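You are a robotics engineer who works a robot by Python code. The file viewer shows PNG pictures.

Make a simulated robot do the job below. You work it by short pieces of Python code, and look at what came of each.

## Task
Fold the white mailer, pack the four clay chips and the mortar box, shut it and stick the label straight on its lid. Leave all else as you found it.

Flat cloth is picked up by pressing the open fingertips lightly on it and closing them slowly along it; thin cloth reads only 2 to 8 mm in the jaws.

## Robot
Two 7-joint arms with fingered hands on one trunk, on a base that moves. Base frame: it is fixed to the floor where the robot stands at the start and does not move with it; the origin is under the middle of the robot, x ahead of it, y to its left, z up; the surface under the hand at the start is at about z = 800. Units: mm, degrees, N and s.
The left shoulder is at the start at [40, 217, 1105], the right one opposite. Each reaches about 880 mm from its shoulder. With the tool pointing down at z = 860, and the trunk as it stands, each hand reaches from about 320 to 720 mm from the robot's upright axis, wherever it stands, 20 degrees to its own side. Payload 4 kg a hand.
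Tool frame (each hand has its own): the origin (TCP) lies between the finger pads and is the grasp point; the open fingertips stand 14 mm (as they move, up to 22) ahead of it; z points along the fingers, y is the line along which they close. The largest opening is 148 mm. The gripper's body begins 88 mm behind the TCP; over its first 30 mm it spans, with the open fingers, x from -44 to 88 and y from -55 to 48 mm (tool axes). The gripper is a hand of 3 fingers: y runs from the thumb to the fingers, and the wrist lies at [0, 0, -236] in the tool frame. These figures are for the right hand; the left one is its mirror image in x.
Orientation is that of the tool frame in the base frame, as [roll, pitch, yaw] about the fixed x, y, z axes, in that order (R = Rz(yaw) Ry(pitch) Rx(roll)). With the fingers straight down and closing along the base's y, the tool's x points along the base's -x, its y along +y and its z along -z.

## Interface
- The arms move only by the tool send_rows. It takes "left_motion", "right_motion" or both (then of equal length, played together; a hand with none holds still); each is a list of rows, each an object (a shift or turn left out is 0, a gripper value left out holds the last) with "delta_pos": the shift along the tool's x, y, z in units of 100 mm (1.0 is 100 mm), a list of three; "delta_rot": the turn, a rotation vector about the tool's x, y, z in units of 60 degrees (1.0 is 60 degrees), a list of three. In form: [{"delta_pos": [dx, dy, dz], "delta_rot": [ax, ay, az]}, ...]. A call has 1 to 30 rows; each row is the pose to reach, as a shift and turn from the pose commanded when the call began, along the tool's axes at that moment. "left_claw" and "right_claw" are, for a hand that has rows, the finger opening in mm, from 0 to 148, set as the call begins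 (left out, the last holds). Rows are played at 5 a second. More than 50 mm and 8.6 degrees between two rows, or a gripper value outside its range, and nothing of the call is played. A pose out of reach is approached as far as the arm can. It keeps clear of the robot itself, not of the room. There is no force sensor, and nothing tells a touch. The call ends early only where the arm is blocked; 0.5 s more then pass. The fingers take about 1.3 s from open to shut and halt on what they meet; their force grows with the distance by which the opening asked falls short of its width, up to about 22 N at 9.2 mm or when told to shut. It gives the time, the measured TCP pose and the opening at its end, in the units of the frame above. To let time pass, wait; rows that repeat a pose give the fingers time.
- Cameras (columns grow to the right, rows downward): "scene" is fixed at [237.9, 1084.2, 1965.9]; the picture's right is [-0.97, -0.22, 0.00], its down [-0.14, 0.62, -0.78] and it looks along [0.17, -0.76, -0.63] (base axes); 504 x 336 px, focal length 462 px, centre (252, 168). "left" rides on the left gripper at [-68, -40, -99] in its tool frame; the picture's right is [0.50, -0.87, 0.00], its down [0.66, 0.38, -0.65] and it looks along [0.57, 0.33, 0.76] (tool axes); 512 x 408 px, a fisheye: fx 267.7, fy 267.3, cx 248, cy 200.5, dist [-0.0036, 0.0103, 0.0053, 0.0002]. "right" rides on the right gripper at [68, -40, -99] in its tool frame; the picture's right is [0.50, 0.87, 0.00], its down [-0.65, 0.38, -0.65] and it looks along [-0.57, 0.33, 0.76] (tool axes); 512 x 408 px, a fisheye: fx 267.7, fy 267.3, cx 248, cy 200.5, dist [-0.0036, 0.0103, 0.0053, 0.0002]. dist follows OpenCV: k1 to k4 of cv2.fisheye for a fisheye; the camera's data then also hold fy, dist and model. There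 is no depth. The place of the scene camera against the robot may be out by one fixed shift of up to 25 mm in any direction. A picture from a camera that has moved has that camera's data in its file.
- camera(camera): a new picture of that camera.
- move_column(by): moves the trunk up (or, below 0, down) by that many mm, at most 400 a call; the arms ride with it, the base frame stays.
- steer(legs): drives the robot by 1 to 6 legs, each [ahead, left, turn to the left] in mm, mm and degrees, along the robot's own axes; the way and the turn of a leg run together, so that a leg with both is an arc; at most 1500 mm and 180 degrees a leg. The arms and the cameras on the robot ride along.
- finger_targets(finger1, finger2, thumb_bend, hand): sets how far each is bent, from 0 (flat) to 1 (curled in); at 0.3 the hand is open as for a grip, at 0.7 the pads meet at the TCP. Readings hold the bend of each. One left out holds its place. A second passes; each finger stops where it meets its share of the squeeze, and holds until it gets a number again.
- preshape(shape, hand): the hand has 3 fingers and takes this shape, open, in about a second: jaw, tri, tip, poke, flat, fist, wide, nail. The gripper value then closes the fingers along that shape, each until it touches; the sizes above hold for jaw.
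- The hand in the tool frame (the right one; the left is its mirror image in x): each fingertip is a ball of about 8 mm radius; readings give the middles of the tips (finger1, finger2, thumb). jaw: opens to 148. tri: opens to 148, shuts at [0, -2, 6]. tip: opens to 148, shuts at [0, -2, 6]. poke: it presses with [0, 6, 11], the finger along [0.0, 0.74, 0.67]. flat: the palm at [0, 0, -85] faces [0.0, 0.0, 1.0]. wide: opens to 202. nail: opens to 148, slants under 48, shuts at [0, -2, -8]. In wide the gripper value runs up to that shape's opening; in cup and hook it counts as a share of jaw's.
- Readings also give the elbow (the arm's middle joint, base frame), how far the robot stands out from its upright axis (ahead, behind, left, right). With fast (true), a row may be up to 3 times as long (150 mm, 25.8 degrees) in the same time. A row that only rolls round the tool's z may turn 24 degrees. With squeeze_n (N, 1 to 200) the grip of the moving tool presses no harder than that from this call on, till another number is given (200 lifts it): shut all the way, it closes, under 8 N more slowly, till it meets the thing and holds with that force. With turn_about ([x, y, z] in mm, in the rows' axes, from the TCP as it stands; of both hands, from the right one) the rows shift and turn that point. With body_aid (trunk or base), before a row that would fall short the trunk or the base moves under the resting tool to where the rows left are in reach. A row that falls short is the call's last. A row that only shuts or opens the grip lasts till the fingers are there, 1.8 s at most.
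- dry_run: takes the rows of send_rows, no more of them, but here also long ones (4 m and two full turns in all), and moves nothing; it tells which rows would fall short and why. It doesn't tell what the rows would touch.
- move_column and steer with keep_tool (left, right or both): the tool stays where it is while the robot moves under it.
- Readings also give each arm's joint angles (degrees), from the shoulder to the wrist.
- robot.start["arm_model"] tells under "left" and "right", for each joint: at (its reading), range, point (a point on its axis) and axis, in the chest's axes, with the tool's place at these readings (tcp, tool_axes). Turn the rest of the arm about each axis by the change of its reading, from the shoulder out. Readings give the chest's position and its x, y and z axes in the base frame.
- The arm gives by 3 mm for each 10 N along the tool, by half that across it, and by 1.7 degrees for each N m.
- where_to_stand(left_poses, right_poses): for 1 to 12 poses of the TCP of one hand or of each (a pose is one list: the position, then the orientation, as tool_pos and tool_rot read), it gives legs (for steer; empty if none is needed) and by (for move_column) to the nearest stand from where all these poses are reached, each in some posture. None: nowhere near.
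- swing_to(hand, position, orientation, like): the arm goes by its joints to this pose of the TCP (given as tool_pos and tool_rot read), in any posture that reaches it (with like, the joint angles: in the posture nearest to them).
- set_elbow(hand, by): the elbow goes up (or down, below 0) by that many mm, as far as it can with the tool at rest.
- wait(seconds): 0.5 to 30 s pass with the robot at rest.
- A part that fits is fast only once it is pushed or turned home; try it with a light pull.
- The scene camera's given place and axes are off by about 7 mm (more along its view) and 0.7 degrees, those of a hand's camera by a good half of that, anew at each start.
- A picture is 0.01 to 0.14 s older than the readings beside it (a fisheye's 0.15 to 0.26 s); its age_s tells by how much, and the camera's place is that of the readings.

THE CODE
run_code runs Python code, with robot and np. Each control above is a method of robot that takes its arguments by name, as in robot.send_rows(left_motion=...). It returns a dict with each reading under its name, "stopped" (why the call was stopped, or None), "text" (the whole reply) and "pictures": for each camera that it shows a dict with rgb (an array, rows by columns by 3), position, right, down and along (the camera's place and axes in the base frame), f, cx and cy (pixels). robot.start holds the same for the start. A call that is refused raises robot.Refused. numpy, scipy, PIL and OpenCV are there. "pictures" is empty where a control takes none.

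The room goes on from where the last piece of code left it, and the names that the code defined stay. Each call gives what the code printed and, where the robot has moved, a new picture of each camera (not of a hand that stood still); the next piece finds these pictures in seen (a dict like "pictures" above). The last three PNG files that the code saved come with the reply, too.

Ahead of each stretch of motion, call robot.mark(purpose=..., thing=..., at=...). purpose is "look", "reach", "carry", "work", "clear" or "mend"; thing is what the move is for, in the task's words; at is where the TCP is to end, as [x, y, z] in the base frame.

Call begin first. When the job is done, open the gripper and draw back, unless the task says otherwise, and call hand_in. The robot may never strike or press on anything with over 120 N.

Request:
begin()

```text
The code runs in /workdir/runs/start0.
t: 0.0
left_tool_pos: [451.5, -25.3, 992.4]
left_tool_rot: [-180.0, -0.1, 180.0]
left_opening: 147.8
left_shape: jaw
left_bend: [0.3, 0.3, 0.3]
left_fingertips: [[-70.2, 40.6, 5.5], [70.8, 40.9, 6.0], [-0.2, -81.7, 5.8]]
left_joint angles: [105.1, 9.6, -87.0, 93.4, -113.6, 115.9, -43.8]
left_elbow: [392.5, 247.6, 1200.6]
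right_tool_pos: [425.2, -445.6, 1031.3]
right_tool_rot: [-180.0, -0.1, 180.0]
right_opening: 148.1
right_shape: jaw
right_bend: [0.3, 0.3, 0.3]
right_fingertips: [[70.5, 41.2, 6.1], [-71.6, 41.2, 6.3], [0.7, -82.1, 6.7]]
right_joint angles: [100.8, -10.0, 73.0, 97.6, 25.4, 136.2, -52.4]
right_elbow: [396.5, -179.3, 1181.0]
trunk travel left (down, up): [-275.0, 231.0]
robot x, y, heading: [0.4, 1.0, -0.1]
stands out: [547.0, 276.0, 302.0, 538.0]
chest position: [6.0, -1.0, 1104.9]
chest axes: [[1.0, 0.0, -0.0049], [0.0, 1.0, 0.0009], [0.0049, -0.0009, 1.0]]
at 0 s; pictures: scene, right, left
```

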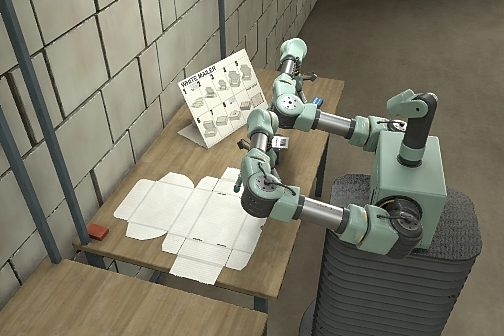

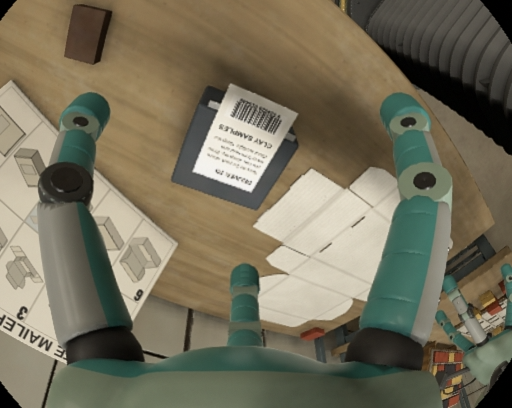

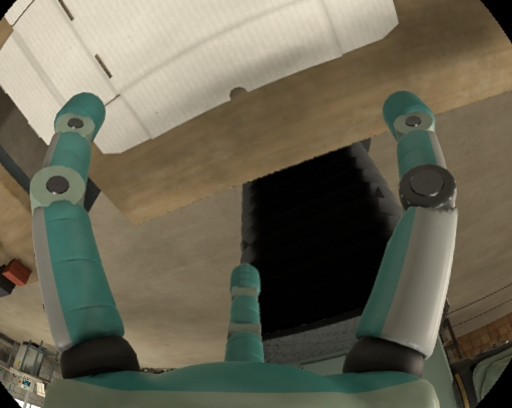

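```python
import numpy as np, cv2
from PIL import Image
print(robot.start.keys())
for k,v in robot.start.items():
    if k not in('pictures','text'): print(k, v)
P=robot.start['pictures']
for k,v in P.items():
    print(k,{a:b for a,b in v.items() if a!='rgb'})
im=Image.fromarray(P['scene']['rgb']).resize((504*3,336*3),Image.LANCZOS); im.save('s.png')
im=Image.fromarray(P['right']['rgb']).resize((512*3,408*3),Image.LANCZOS); im.save('r.png')
im=Image.fromarray(P['scene']['rgb'][40:160,165:285]).resize((1200,1200),Image.BICUBIC); im.save('sheet.png')
```

```text
dict_keys(['stopped', 'text', 't', 'left_tool_pos', 'left_tool_rot', 'left_opening', 'left_shape', 'left_bend', 'left_fingertips', 'left_joint angles', 'left_elbow', 'right_tool_pos', 'right_tool_rot', 'right_opening', 'right_shape', 'right_bend', 'right_fingertips', 'right_joint angles', 'right_elbow', 'trunk travel left (down, up)', 'robot x, y, heading', 'stands out', 'chest position', 'chest axes', 'pictures', 'arm_model'])
stopped None
t 0.0
left_tool_pos [451.5, -25.3, 992.4]
left_tool_rot [-180.0, -0.1, 180.0]
left_opening 147.8
left_shape jaw
left_bend [0.3, 0.3, 0.3]
left_fingertips [[-70.2, 40.6, 5.5], [70.8, 40.9, 6.0], [-0.2, -81.7, 5.8]]
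left_joint angles [105.1, 9.6, -87.0, 93.4, -113.6, 115.9, -43.8]
left_elbow [392.5, 247.6, 1200.6]
right_tool_pos [425.2, -445.6, 1031.3]
right_tool_rot [-180.0, -0.1, 180.0]
right_opening 148.1
right_shape jaw
right_bend [0.3, 0.3, 0.3]
right_fingertips [[70.5, 41.2, 6.1], [-71.6, 41.2, 6.3], [0.7, -82.1, 6.7]]
right_joint angles [100.8, -10.0, 73.0, 97.6, 25.4, 136.2, -52.4]
right_elbow [396.5, -179.3, 1181.0]
trunk travel left (down, up) [-275.0, 231.0]
robot x, y, heading [0.4, 1.0, -0.1]
stands out [547.0, 276.0, 302.0, 538.0]
chest position [6.0, -1.0, 1104.9]
chest axes [[1.0, 0.0, -0.0049], [0.0, 1.0, 0.0009], [0.0049, -0.0009, 1.0]]
arm_model {'left': {'at': [105.09, 9.62, -87.05, 93.42, -113.62, 115.89, -43.83], 'range': [[-66.0, 170.0], [-23.0, 147.0], [-147.0, 147.0], [2.0, 144.0], [-164.0, 164.0], [-164.0, 164.0], [-172.0, 172.0]], 'point': [[34.6, 147.4, 0.9], [34.6, 217.5, 0.8], [138.7, 235.8, 29.4], [386.2, 249.1, 99.1], [423.0, 164.1, 114.1], [440.1, -23.5, 129.0], [440.6, -23.5, 74.0]], 'axis': [[0.0, -1.0, 0.0009], [-0.2651, 0.0008, 0.9642], [-0.9507, -0.1674, -0.2612], [0.273, -0.0516, -0.9606], [-0.0903, 0.9928, -0.079], [0.62, 0.6004, 0.5051], [-0.0088, 0.0009, 1.0]], 'slides': [False, False, False, False, False, False, False], 'tcp': [442.2, -23.7, -106.7], 'tool_axes': [[-1.0, -0.0005, -0.0089], [-0.0005, 1.0, -0.0009], [0.0088, -0.0009, -1.0]]}, 'right': {'at': [100.8, -9.98, 72.99, 97.62, 25.42, 136.2, -52.4], 'range': [[-66.0, 170.0], [-23.0, 147.0], [-147.0, 147.0], [2.0, 144.0], [-164.0, 164.0], [-164.0, 164.0], [-172.0, 172.0]], 'point': [[34.6, -145.5, 1.1], [34.6, -215.6, 1.2], [140.5, -196.6, 21.9], [390.8, -180.5, 79.9], [418.0, -264.1, 112.7], [413.7, -444.7, 167.8], [414.2, -444.8, 112.8]], 'axis': [[0.0, -1.0, 0.0009], [0.1921, -0.0008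, -0.9814], [0.9665, 0.1735, 0.1891], [0.2335, -0.289, -0.9284], [-0.0227, -0.9562, 0.2919], [0.5326, -0.6867, -0.4947], [0.0089, -0.0011, -1.0]], 'slides': [False, False, False, False, False, False, False], 'tcp': [415.8, -445.0, -67.8], 'tool_axes': [[-1.0, 0.0003, -0.0089], [0.0003, 1.0, -0.0011], [0.0089, -0.0011, -1.0]]}}
scene {'position': array([ 237.9, 1084.2, 1965.9]), 'right': array([-0.9746, -0.2238,  0.    ]), 'down': array([-0.1414,  0.6158, -0.7751]), 'along': array([ 0.1735, -0.7555, -0.6318]), 'f': 461.6, 'cx': 252.0, 'cy': 168.0, 'age_s': 0.036}
right {'position': array([ 357.3, -486.3, 1129.1]), 'right': array([-0.4985,  0.8669,  0.0012]), 'down': array([0.6572, 0.3771, 0.6526]), 'along': array([ 0.5653,  0.3261, -0.7577]), 'f': 267.7, 'cx': 248.0, 'cy': 200.5, 'fy': 267.3, 'dist': array([-0.0036,  0.0103,  0.0053,  0.0002]), 'model': 'fisheye', 'age_s': 0.178}
left {'position': array([ 520.3,  -62.7, 1092.3]), 'right': array([-4.998e-01, -8.662e-01, -7.000e-04]), 'down': array([-0.6549,  0.3773,  0.6548]), 'along': array([-0.5668,  0.3277, -0.7558]), 'f': 267.7, 'cx': 248.0, 'cy': 200.5, 'fy': 267.3, 'dist': array([-0.0036,  0.0103,  0.0053,  0.0002]), 'model': 'fisheye', 'age_s': 0.203}
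at 0 s; pictures: s.png, r.png, sheet.png
```

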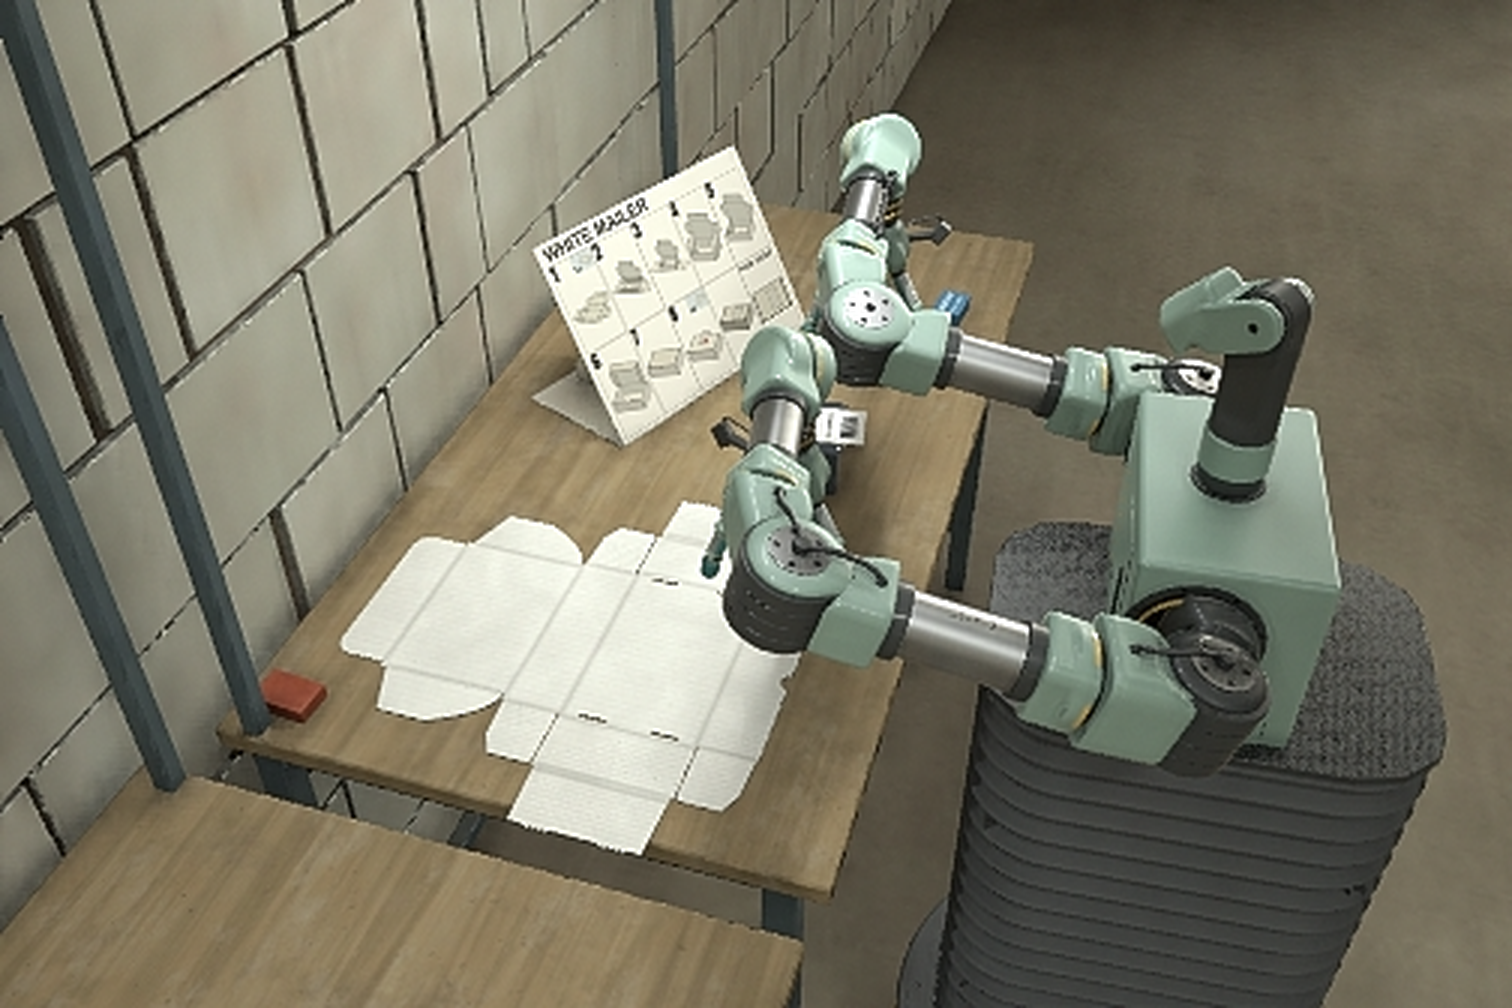

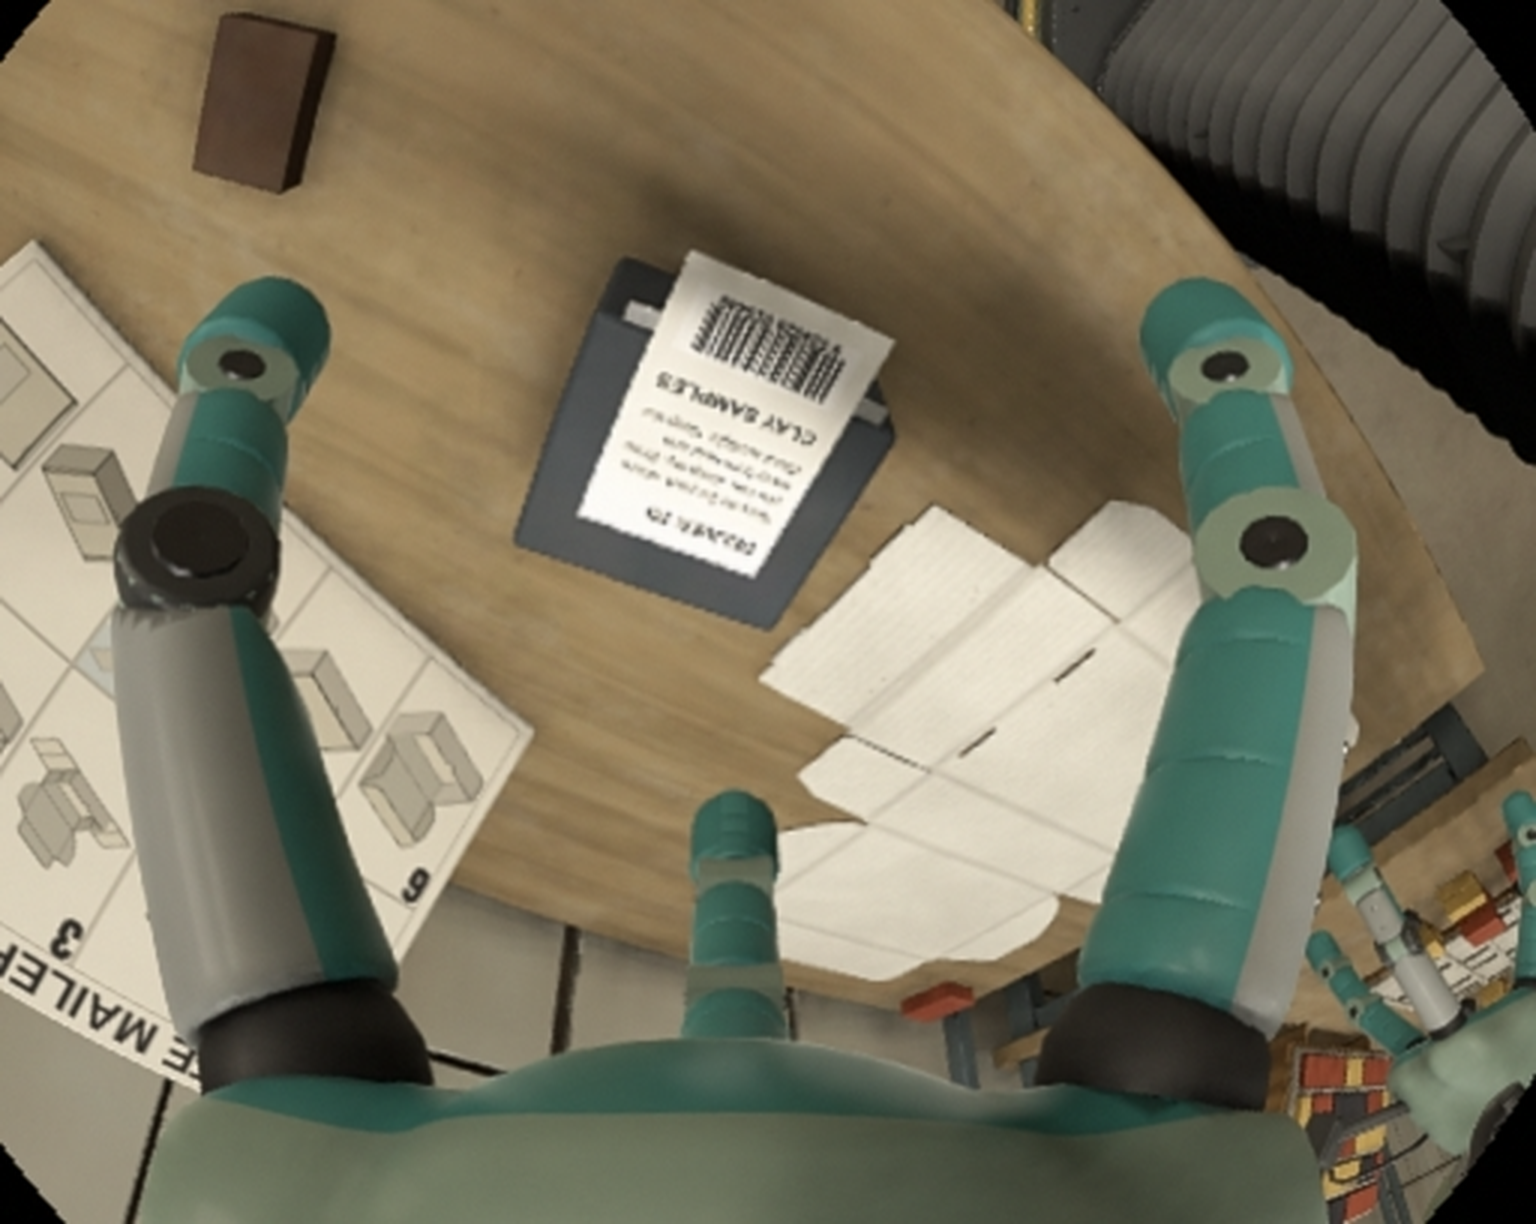

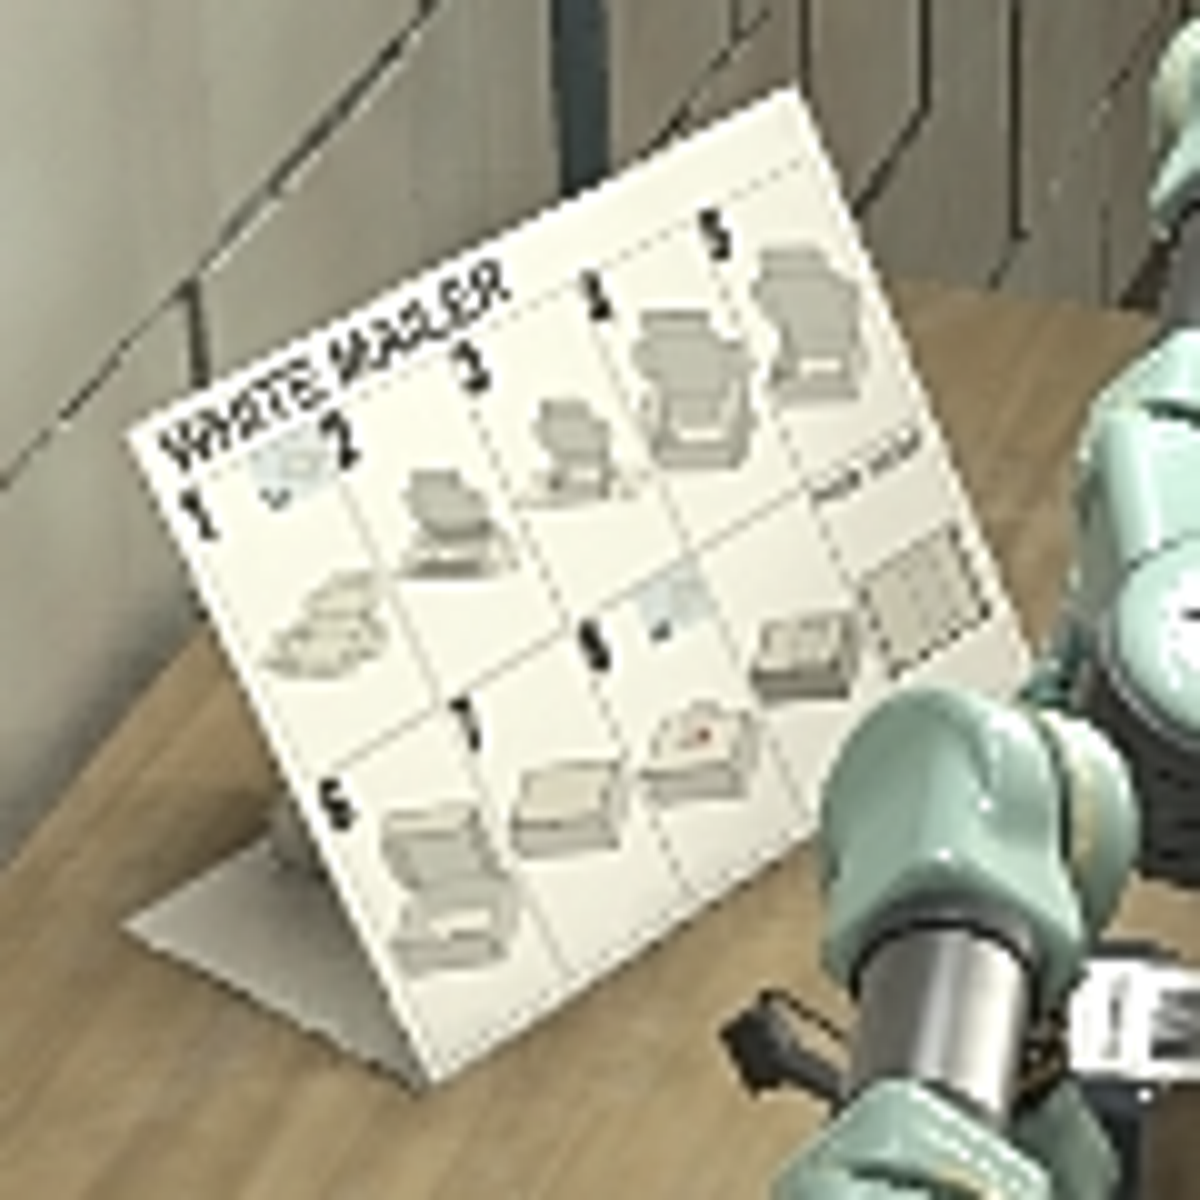

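```python
from scipy.spatial.transform import Rotation as Rot
from PIL import ImageDraw
def proj(c,X):
    X=np.asarray(X,float); d=X-c['position']
    x=d@c['right']; y=d@c['down']; z=d@c['along']
    if c.get('model')=='fisheye':
        r=np.hypot(x,y); th=np.arctan2(r,z); k=c['dist']
        td=th*(1+k[0]*th**2+k[1]*th**4+k[2]*th**6+k[3]*th**8)
        s=td/np.maximum(r,1e-9)
        return np.stack([c['cx']+c['f']*x*s, c['cy']+c['fy']*y*s],-1)
    return np.stack([c['cx']+c['f']*x/z, c['cy']+c['f']*y/z],-1)
def ray(c,u,v):
    if c.get('model')=='fisheye':
        a=(u-c['cx'])/c['f']; b=(v-c['cy'])/c['fy']; td=np.hypot(a,b); k=c['dist']; th=td
        for i in range(30):
            th=th-(th*(1+k[0]*th**2+k[1]*th**4+k[2]*th**6+k[3]*th**8)-td)/(1+3*k[0]*th**2+5*k[1]*th**4+7*k[2]*th**6+9*k[3]*th**8)
        s=np.sin(th)/max(td,1e-9)
        d=a*s*c['right']+b*s*c['down']+np.cos(th)*c['along']
    else:
        d=(u-c['cx'])/c['f']*c['right']+(v-c['cy'])/c['f']*c['down']+c['along']
    return d/np.linalg.norm(d)
def hit(c,u,v,z=800):
    d=ray(c,u,v); return c['position']+d*(z-c['position'][2])/d[2]
def tri(obs):
    A=np.zeros((3,3)); b=np.zeros(3)
    for c,u,v in obs:
        d=ray(c,u,v); M=np.eye(3)-np.outer(d,d); A+=M; b+=M@c['position']
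    X=np.linalg.solve(A,b)
    return X,[np.linalg.norm(np.cross(X-c['position'],ray(c,u,v))) for c,u,v in obs]
def ortho(c,x0,x1,y0,y1,z=800,s=2,grid=50,name=None):
    # picture up = +x, right = -y
    xs=x1-np.arange(int((x1-x0)*s))/s; ys=y1-np.arange(int((y1-y0)*s))/s
    X=np.stack([np.repeat(xs[:,None],len(ys),1),np.repeat(ys[None],len(xs),0),np.full((len(xs),len(ys)),z,float)],-1)
    uv=proj(c,X).astype(np.float32)
    im=cv2.remap(c['rgb'],uv[...,0],uv[...,1],cv2.INTER_CUBIC)
    im=Image.fromarray(im); d=ImageDraw.Draw(im,'RGBA')
    if grid:
        for x in np.arange(np.ceil(x0/grid)*grid,x1,grid):
            d.line([(0,(x1-x)*s),(im.width,(x1-x)*s)],fill=(0,0,255,70)); d.text((2,(x1-x)*s),str(int(x)),fill=(255,0,0,255))
        for y in np.arange(np.ceil(y0/grid)*grid,y1,grid):
            d.line([((y1-y)*s,0),((y1-y)*s,im.height)],fill=(0,0,255,70)); d.text(((y1-y)*s+2,2),str(int(y)),fill=(255,0,0,255))
    if name: im.save(name)
    return im
def big(c,name,s=3,box=None):
    a=c['rgb']
    if box: a=a[box[1]:box[3],box[0]:box[2]]
    Image.fromarray(a).resize((a.shape[1]*s,a.shape[0]*s),Image.BICUBIC).save(name)
P0=robot.start['pictures']
ortho(P0['scene'],200,1150,-1100,500,s=1,name='a.png')
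ortho(P0['right'],200,1150,-1100,500,s=1,name='b.png')
ortho(P0['left'],200,1150,-1100,500,s=1,name='c.png')
```

```text
at 0 s; pictures: a.png, b.png, c.png
```

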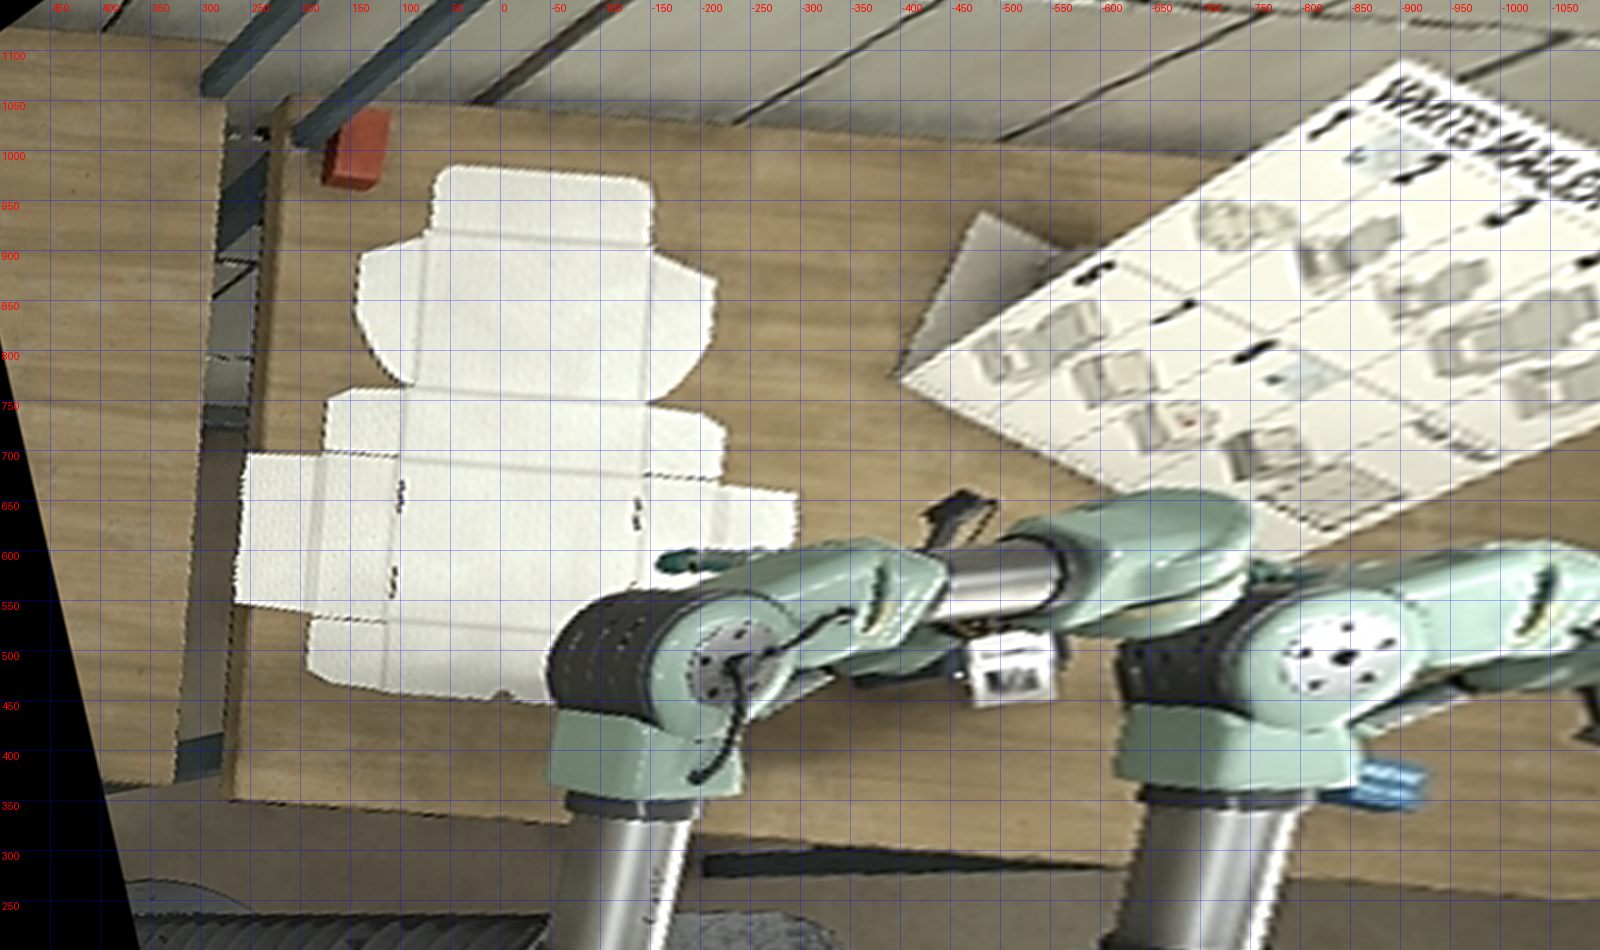

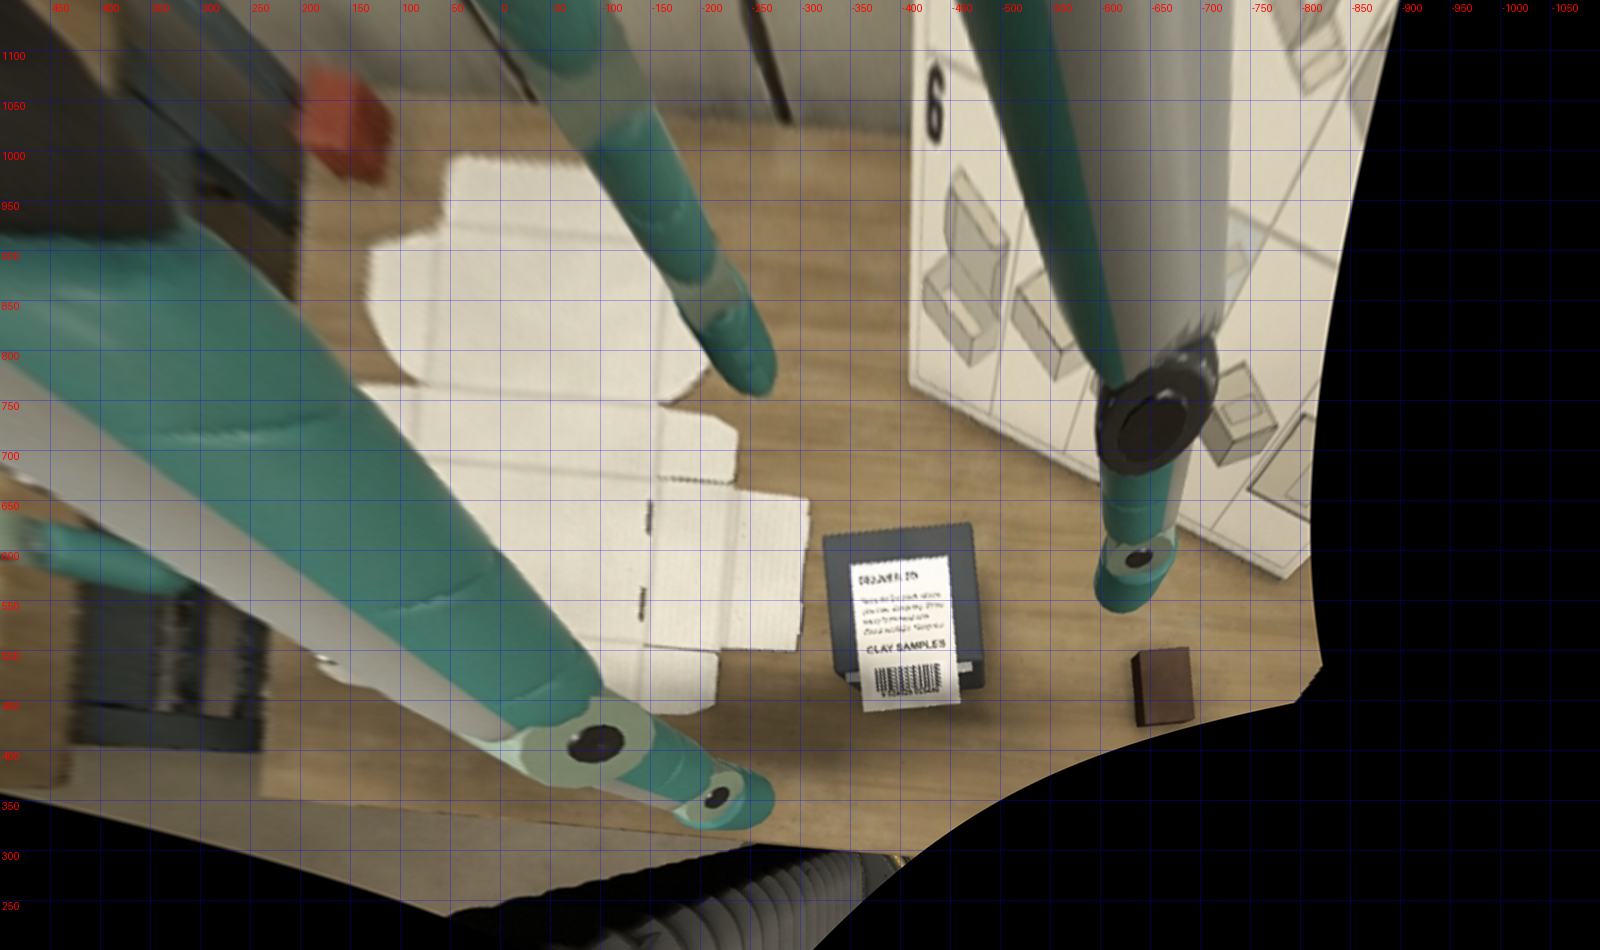

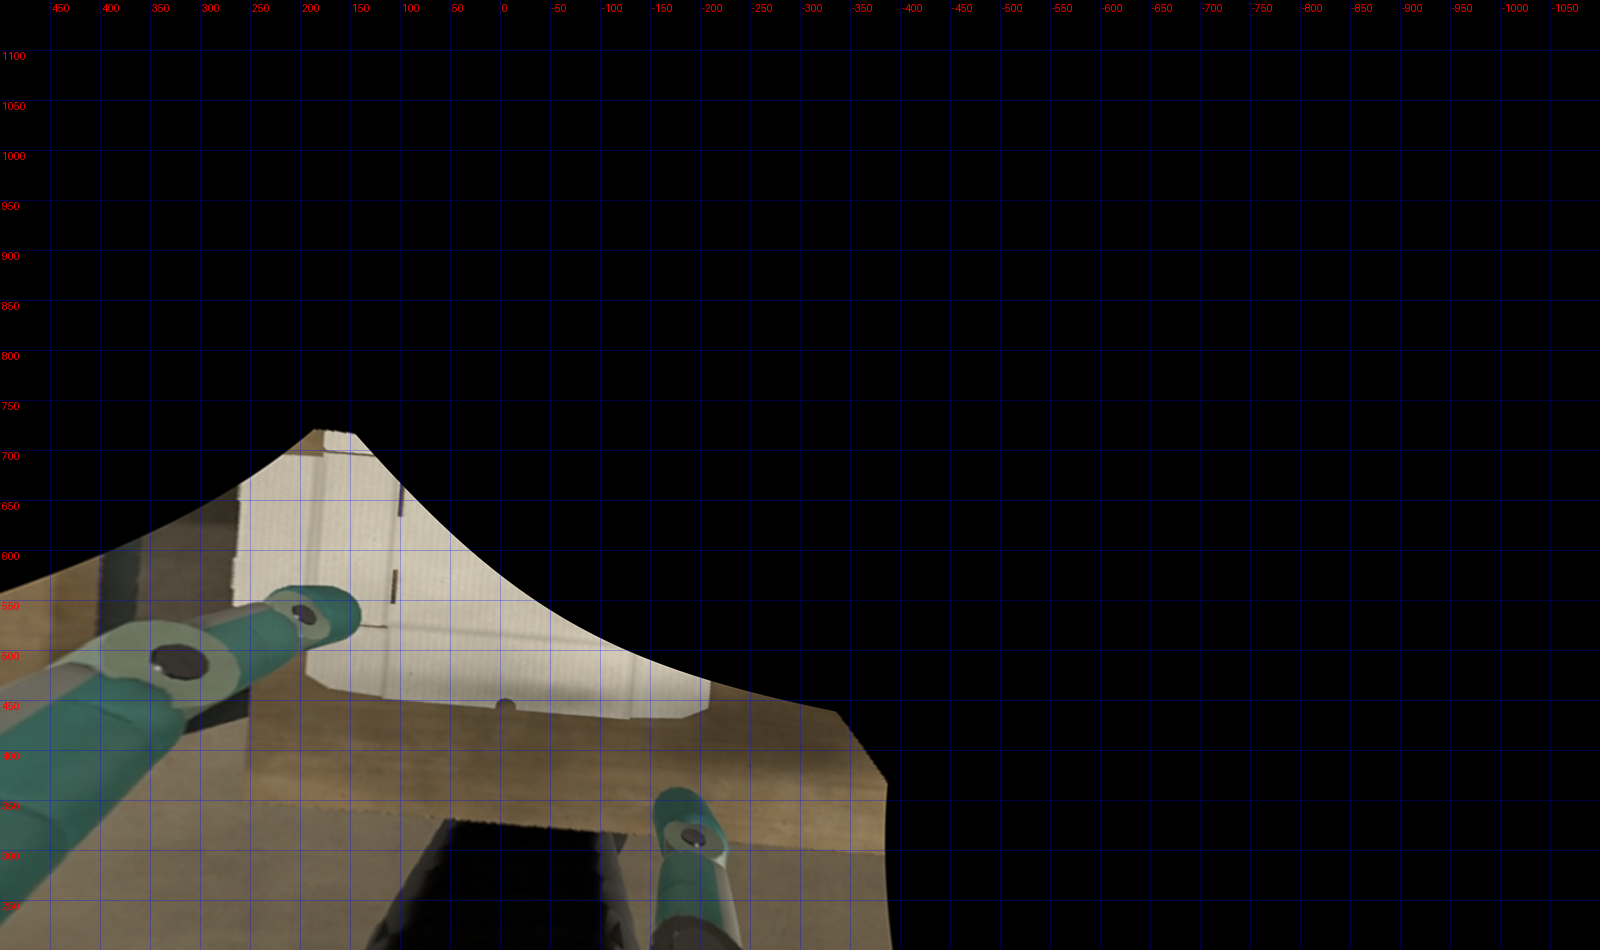

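```python
big(P0['left'],'a.png',3)
big(P0['right'],'b.png',8,(380,240,512,408))
big(P0['scene'],'c.png',10,(260,50,380,170))
```

```text
at 0 s; pictures: a.png, b.png, c.png
```

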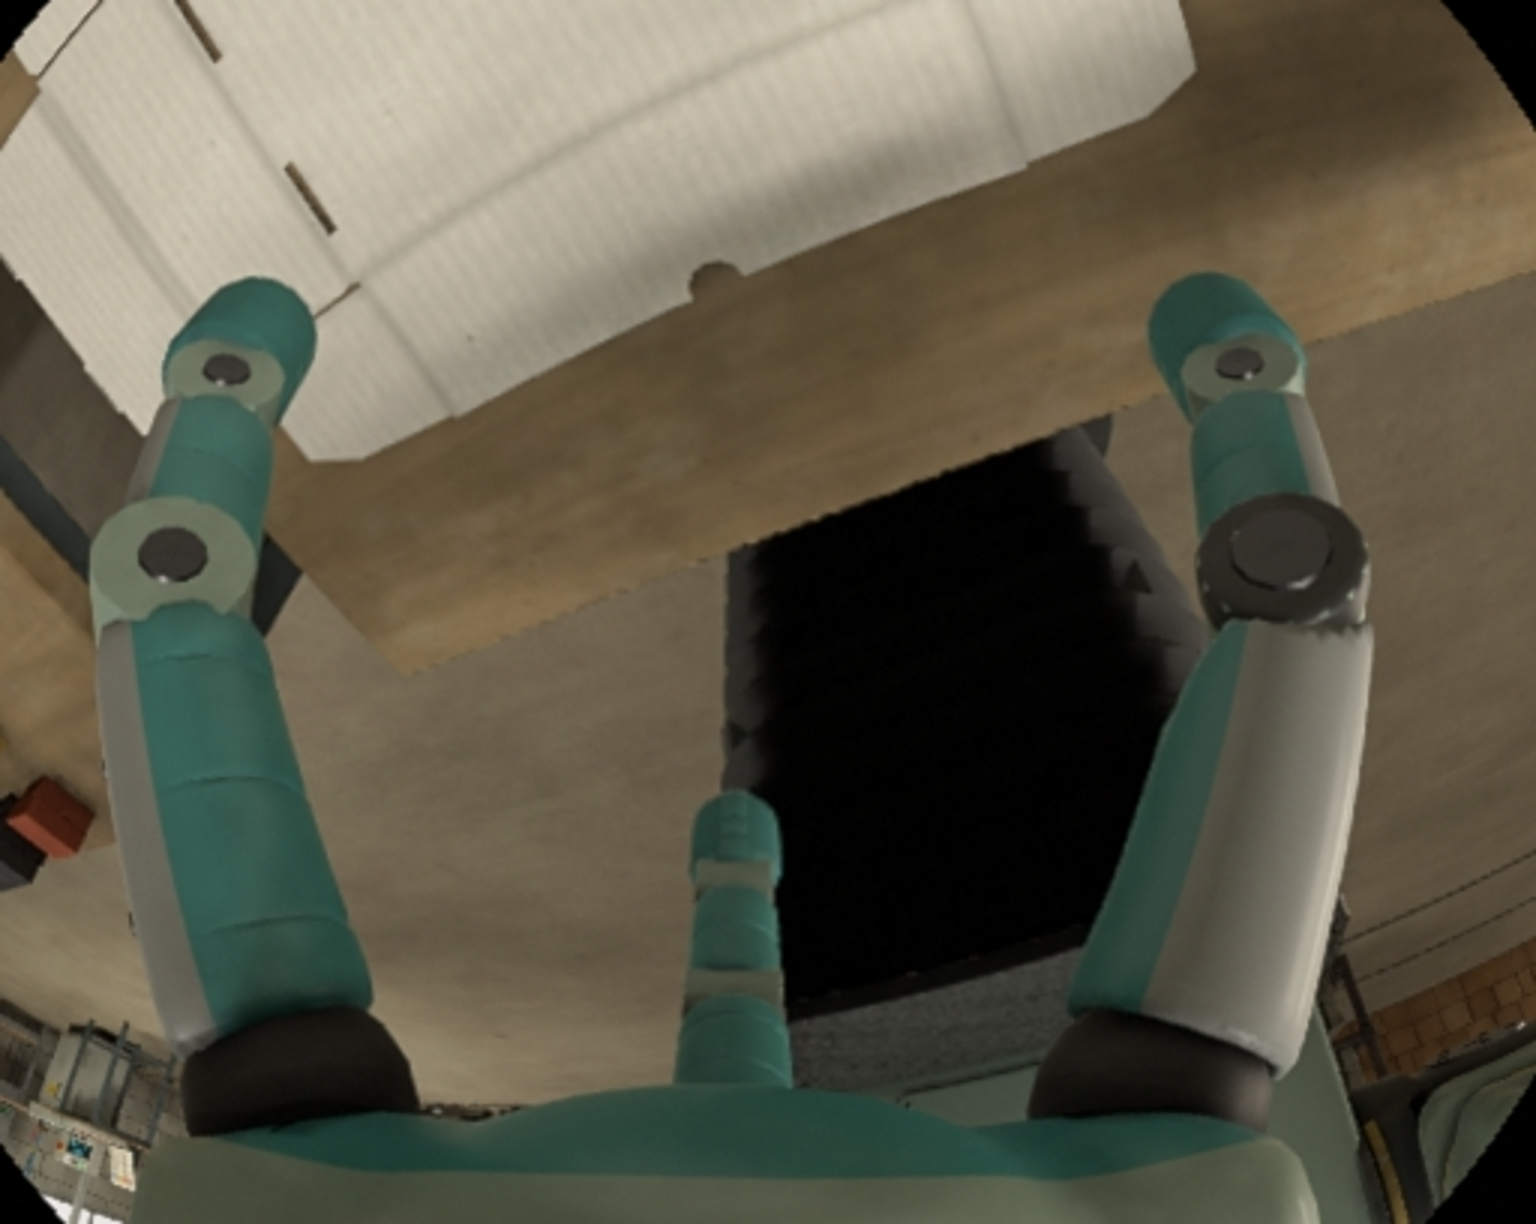

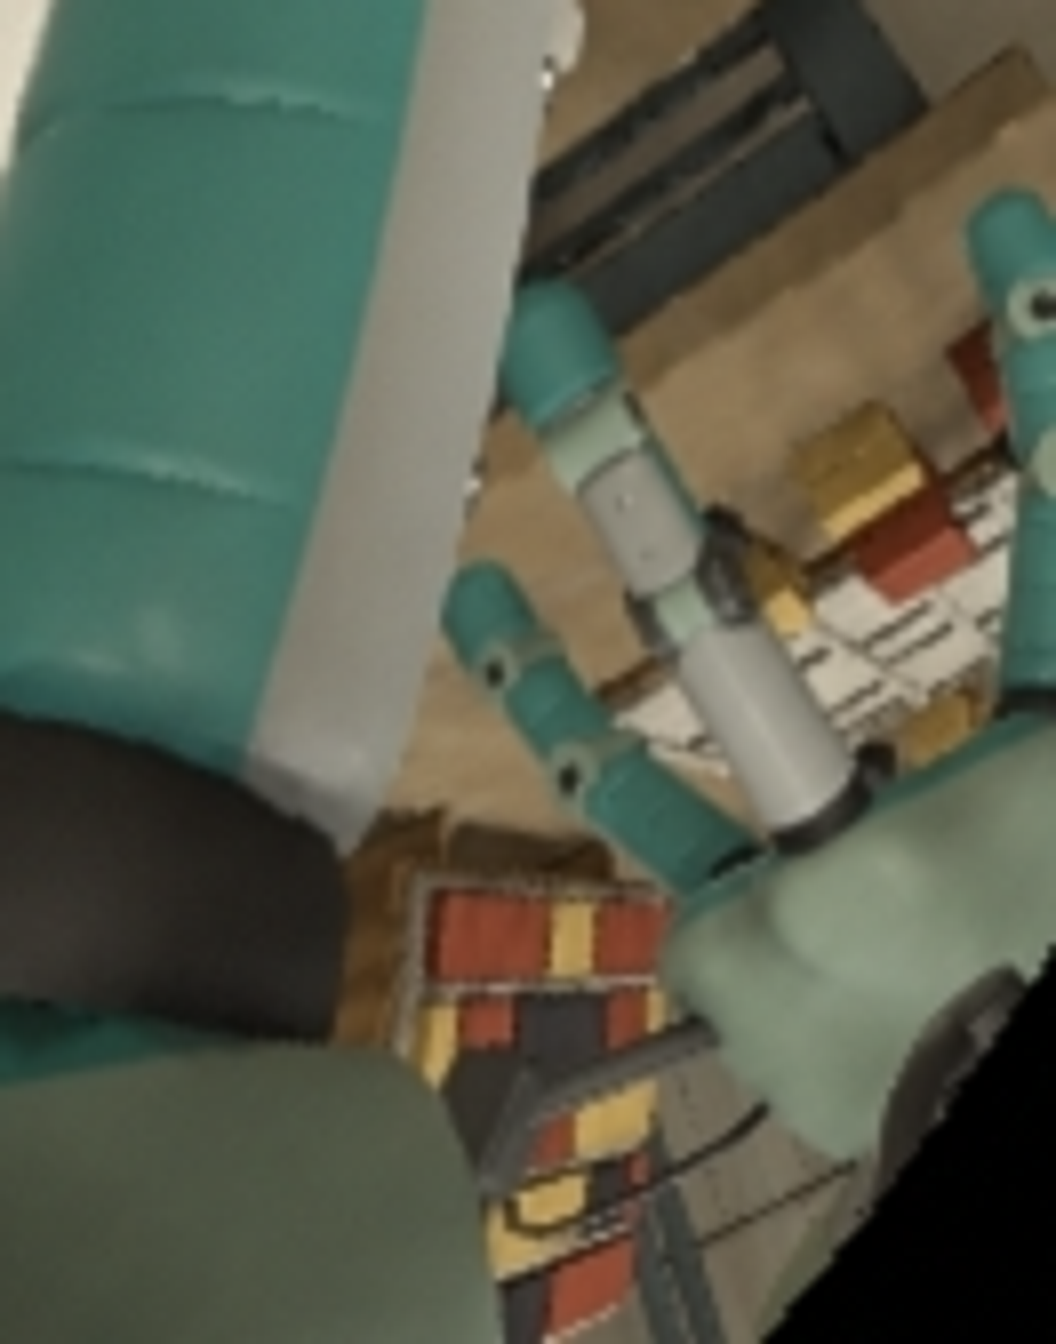

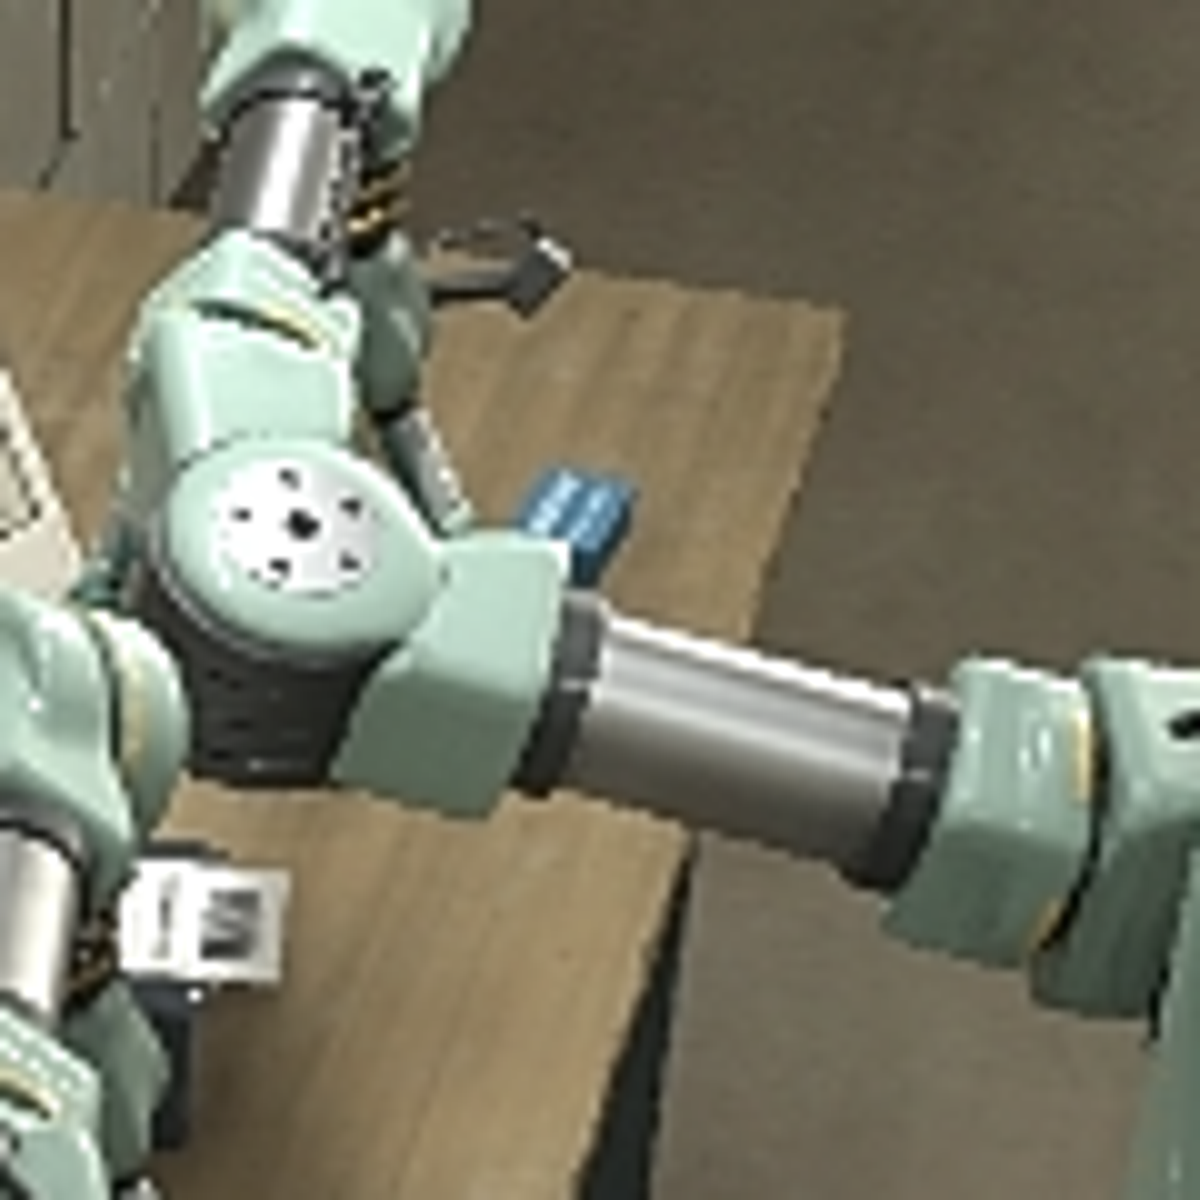

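```python
def RM(rpy): return Rot.from_euler('xyz',rpy,degrees=True).as_matrix()
def RPY(R): return Rot.from_matrix(R).as_euler('xyz',degrees=True)
S=dict(robot.start)
def toolcam(c,pos,rpy):
    R=RM(rpy); d=dict(c); d['position']=R.T@(c['position']-np.array(pos))
    for k in('right','down','along'): d[k]=R.T@c[k]
    return d
cr=toolcam(P0['right'],S['right_tool_pos'],S['right_tool_rot'])
cl=toolcam(P0['left'],S['left_tool_pos'],S['left_tool_rot'])
print(cr['position'],cl['position'])
for t in S['right_fingertips']: print(proj(cr,t))
# plane view of thumb (x=0 plane)
def planeview(c,o,eu,ev,u0,u1,v0,v1,s=6,grid=10,name=None):
    us=u0+np.arange(int((u1-u0)*s))/s; vs=v1-np.arange(int((v1-v0)*s))/s
    X=np.array(o,float)+us[None,:,None]*np.array(eu,float)+vs[:,None,None]*np.array(ev,float)
    uv=proj(c,X).astype(np.float32)
    im=Image.fromarray(cv2.remap(c['rgb'],uv[...,0],uv[...,1],cv2.INTER_CUBIC)); d=ImageDraw.Draw(im,'RGBA')
    if grid:
        for u in np.arange(np.ceil(u0/grid)*grid,u1,grid):
            d.line([((u-u0)*s,0),((u-u0)*s,im.height)],fill=(0,0,255,60)); d.text(((u-u0)*s+2,2),str(int(u)),fill=(255,0,0,255))
        for v in np.arange(np.ceil(v0/grid)*grid,v1,grid):
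            d.line([(0,(v1-v)*s),(im.width,(v1-v)*s)],fill=(0,0,255,60)); d.text((2,(v1-v)*s),str(int(v)),fill=(255,0,0,255))
    if name: im.save(name)
    return im
planeview(cr,[0,0,0],[0,-1,0],[0,0,1],-20,120,-110,30,name='a.png')
ortho(P0['left'],420,730,-230,290,s=3,grid=20,name='b.png',z=802)
ortho(P0['right'],420,1020,-330,160,s=2,grid=20,name='c.png',z=802)
```

```text
[ 68.0705897  -40.7        -97.68134325] [ -68.62553691  -37.4        -100.01992644]
[405.70477711 116.38084415]
[249.88801477 277.29663229]
[ 95.01038406 113.35616629]
at 0 s; pictures: a.png, b.png, c.png
```

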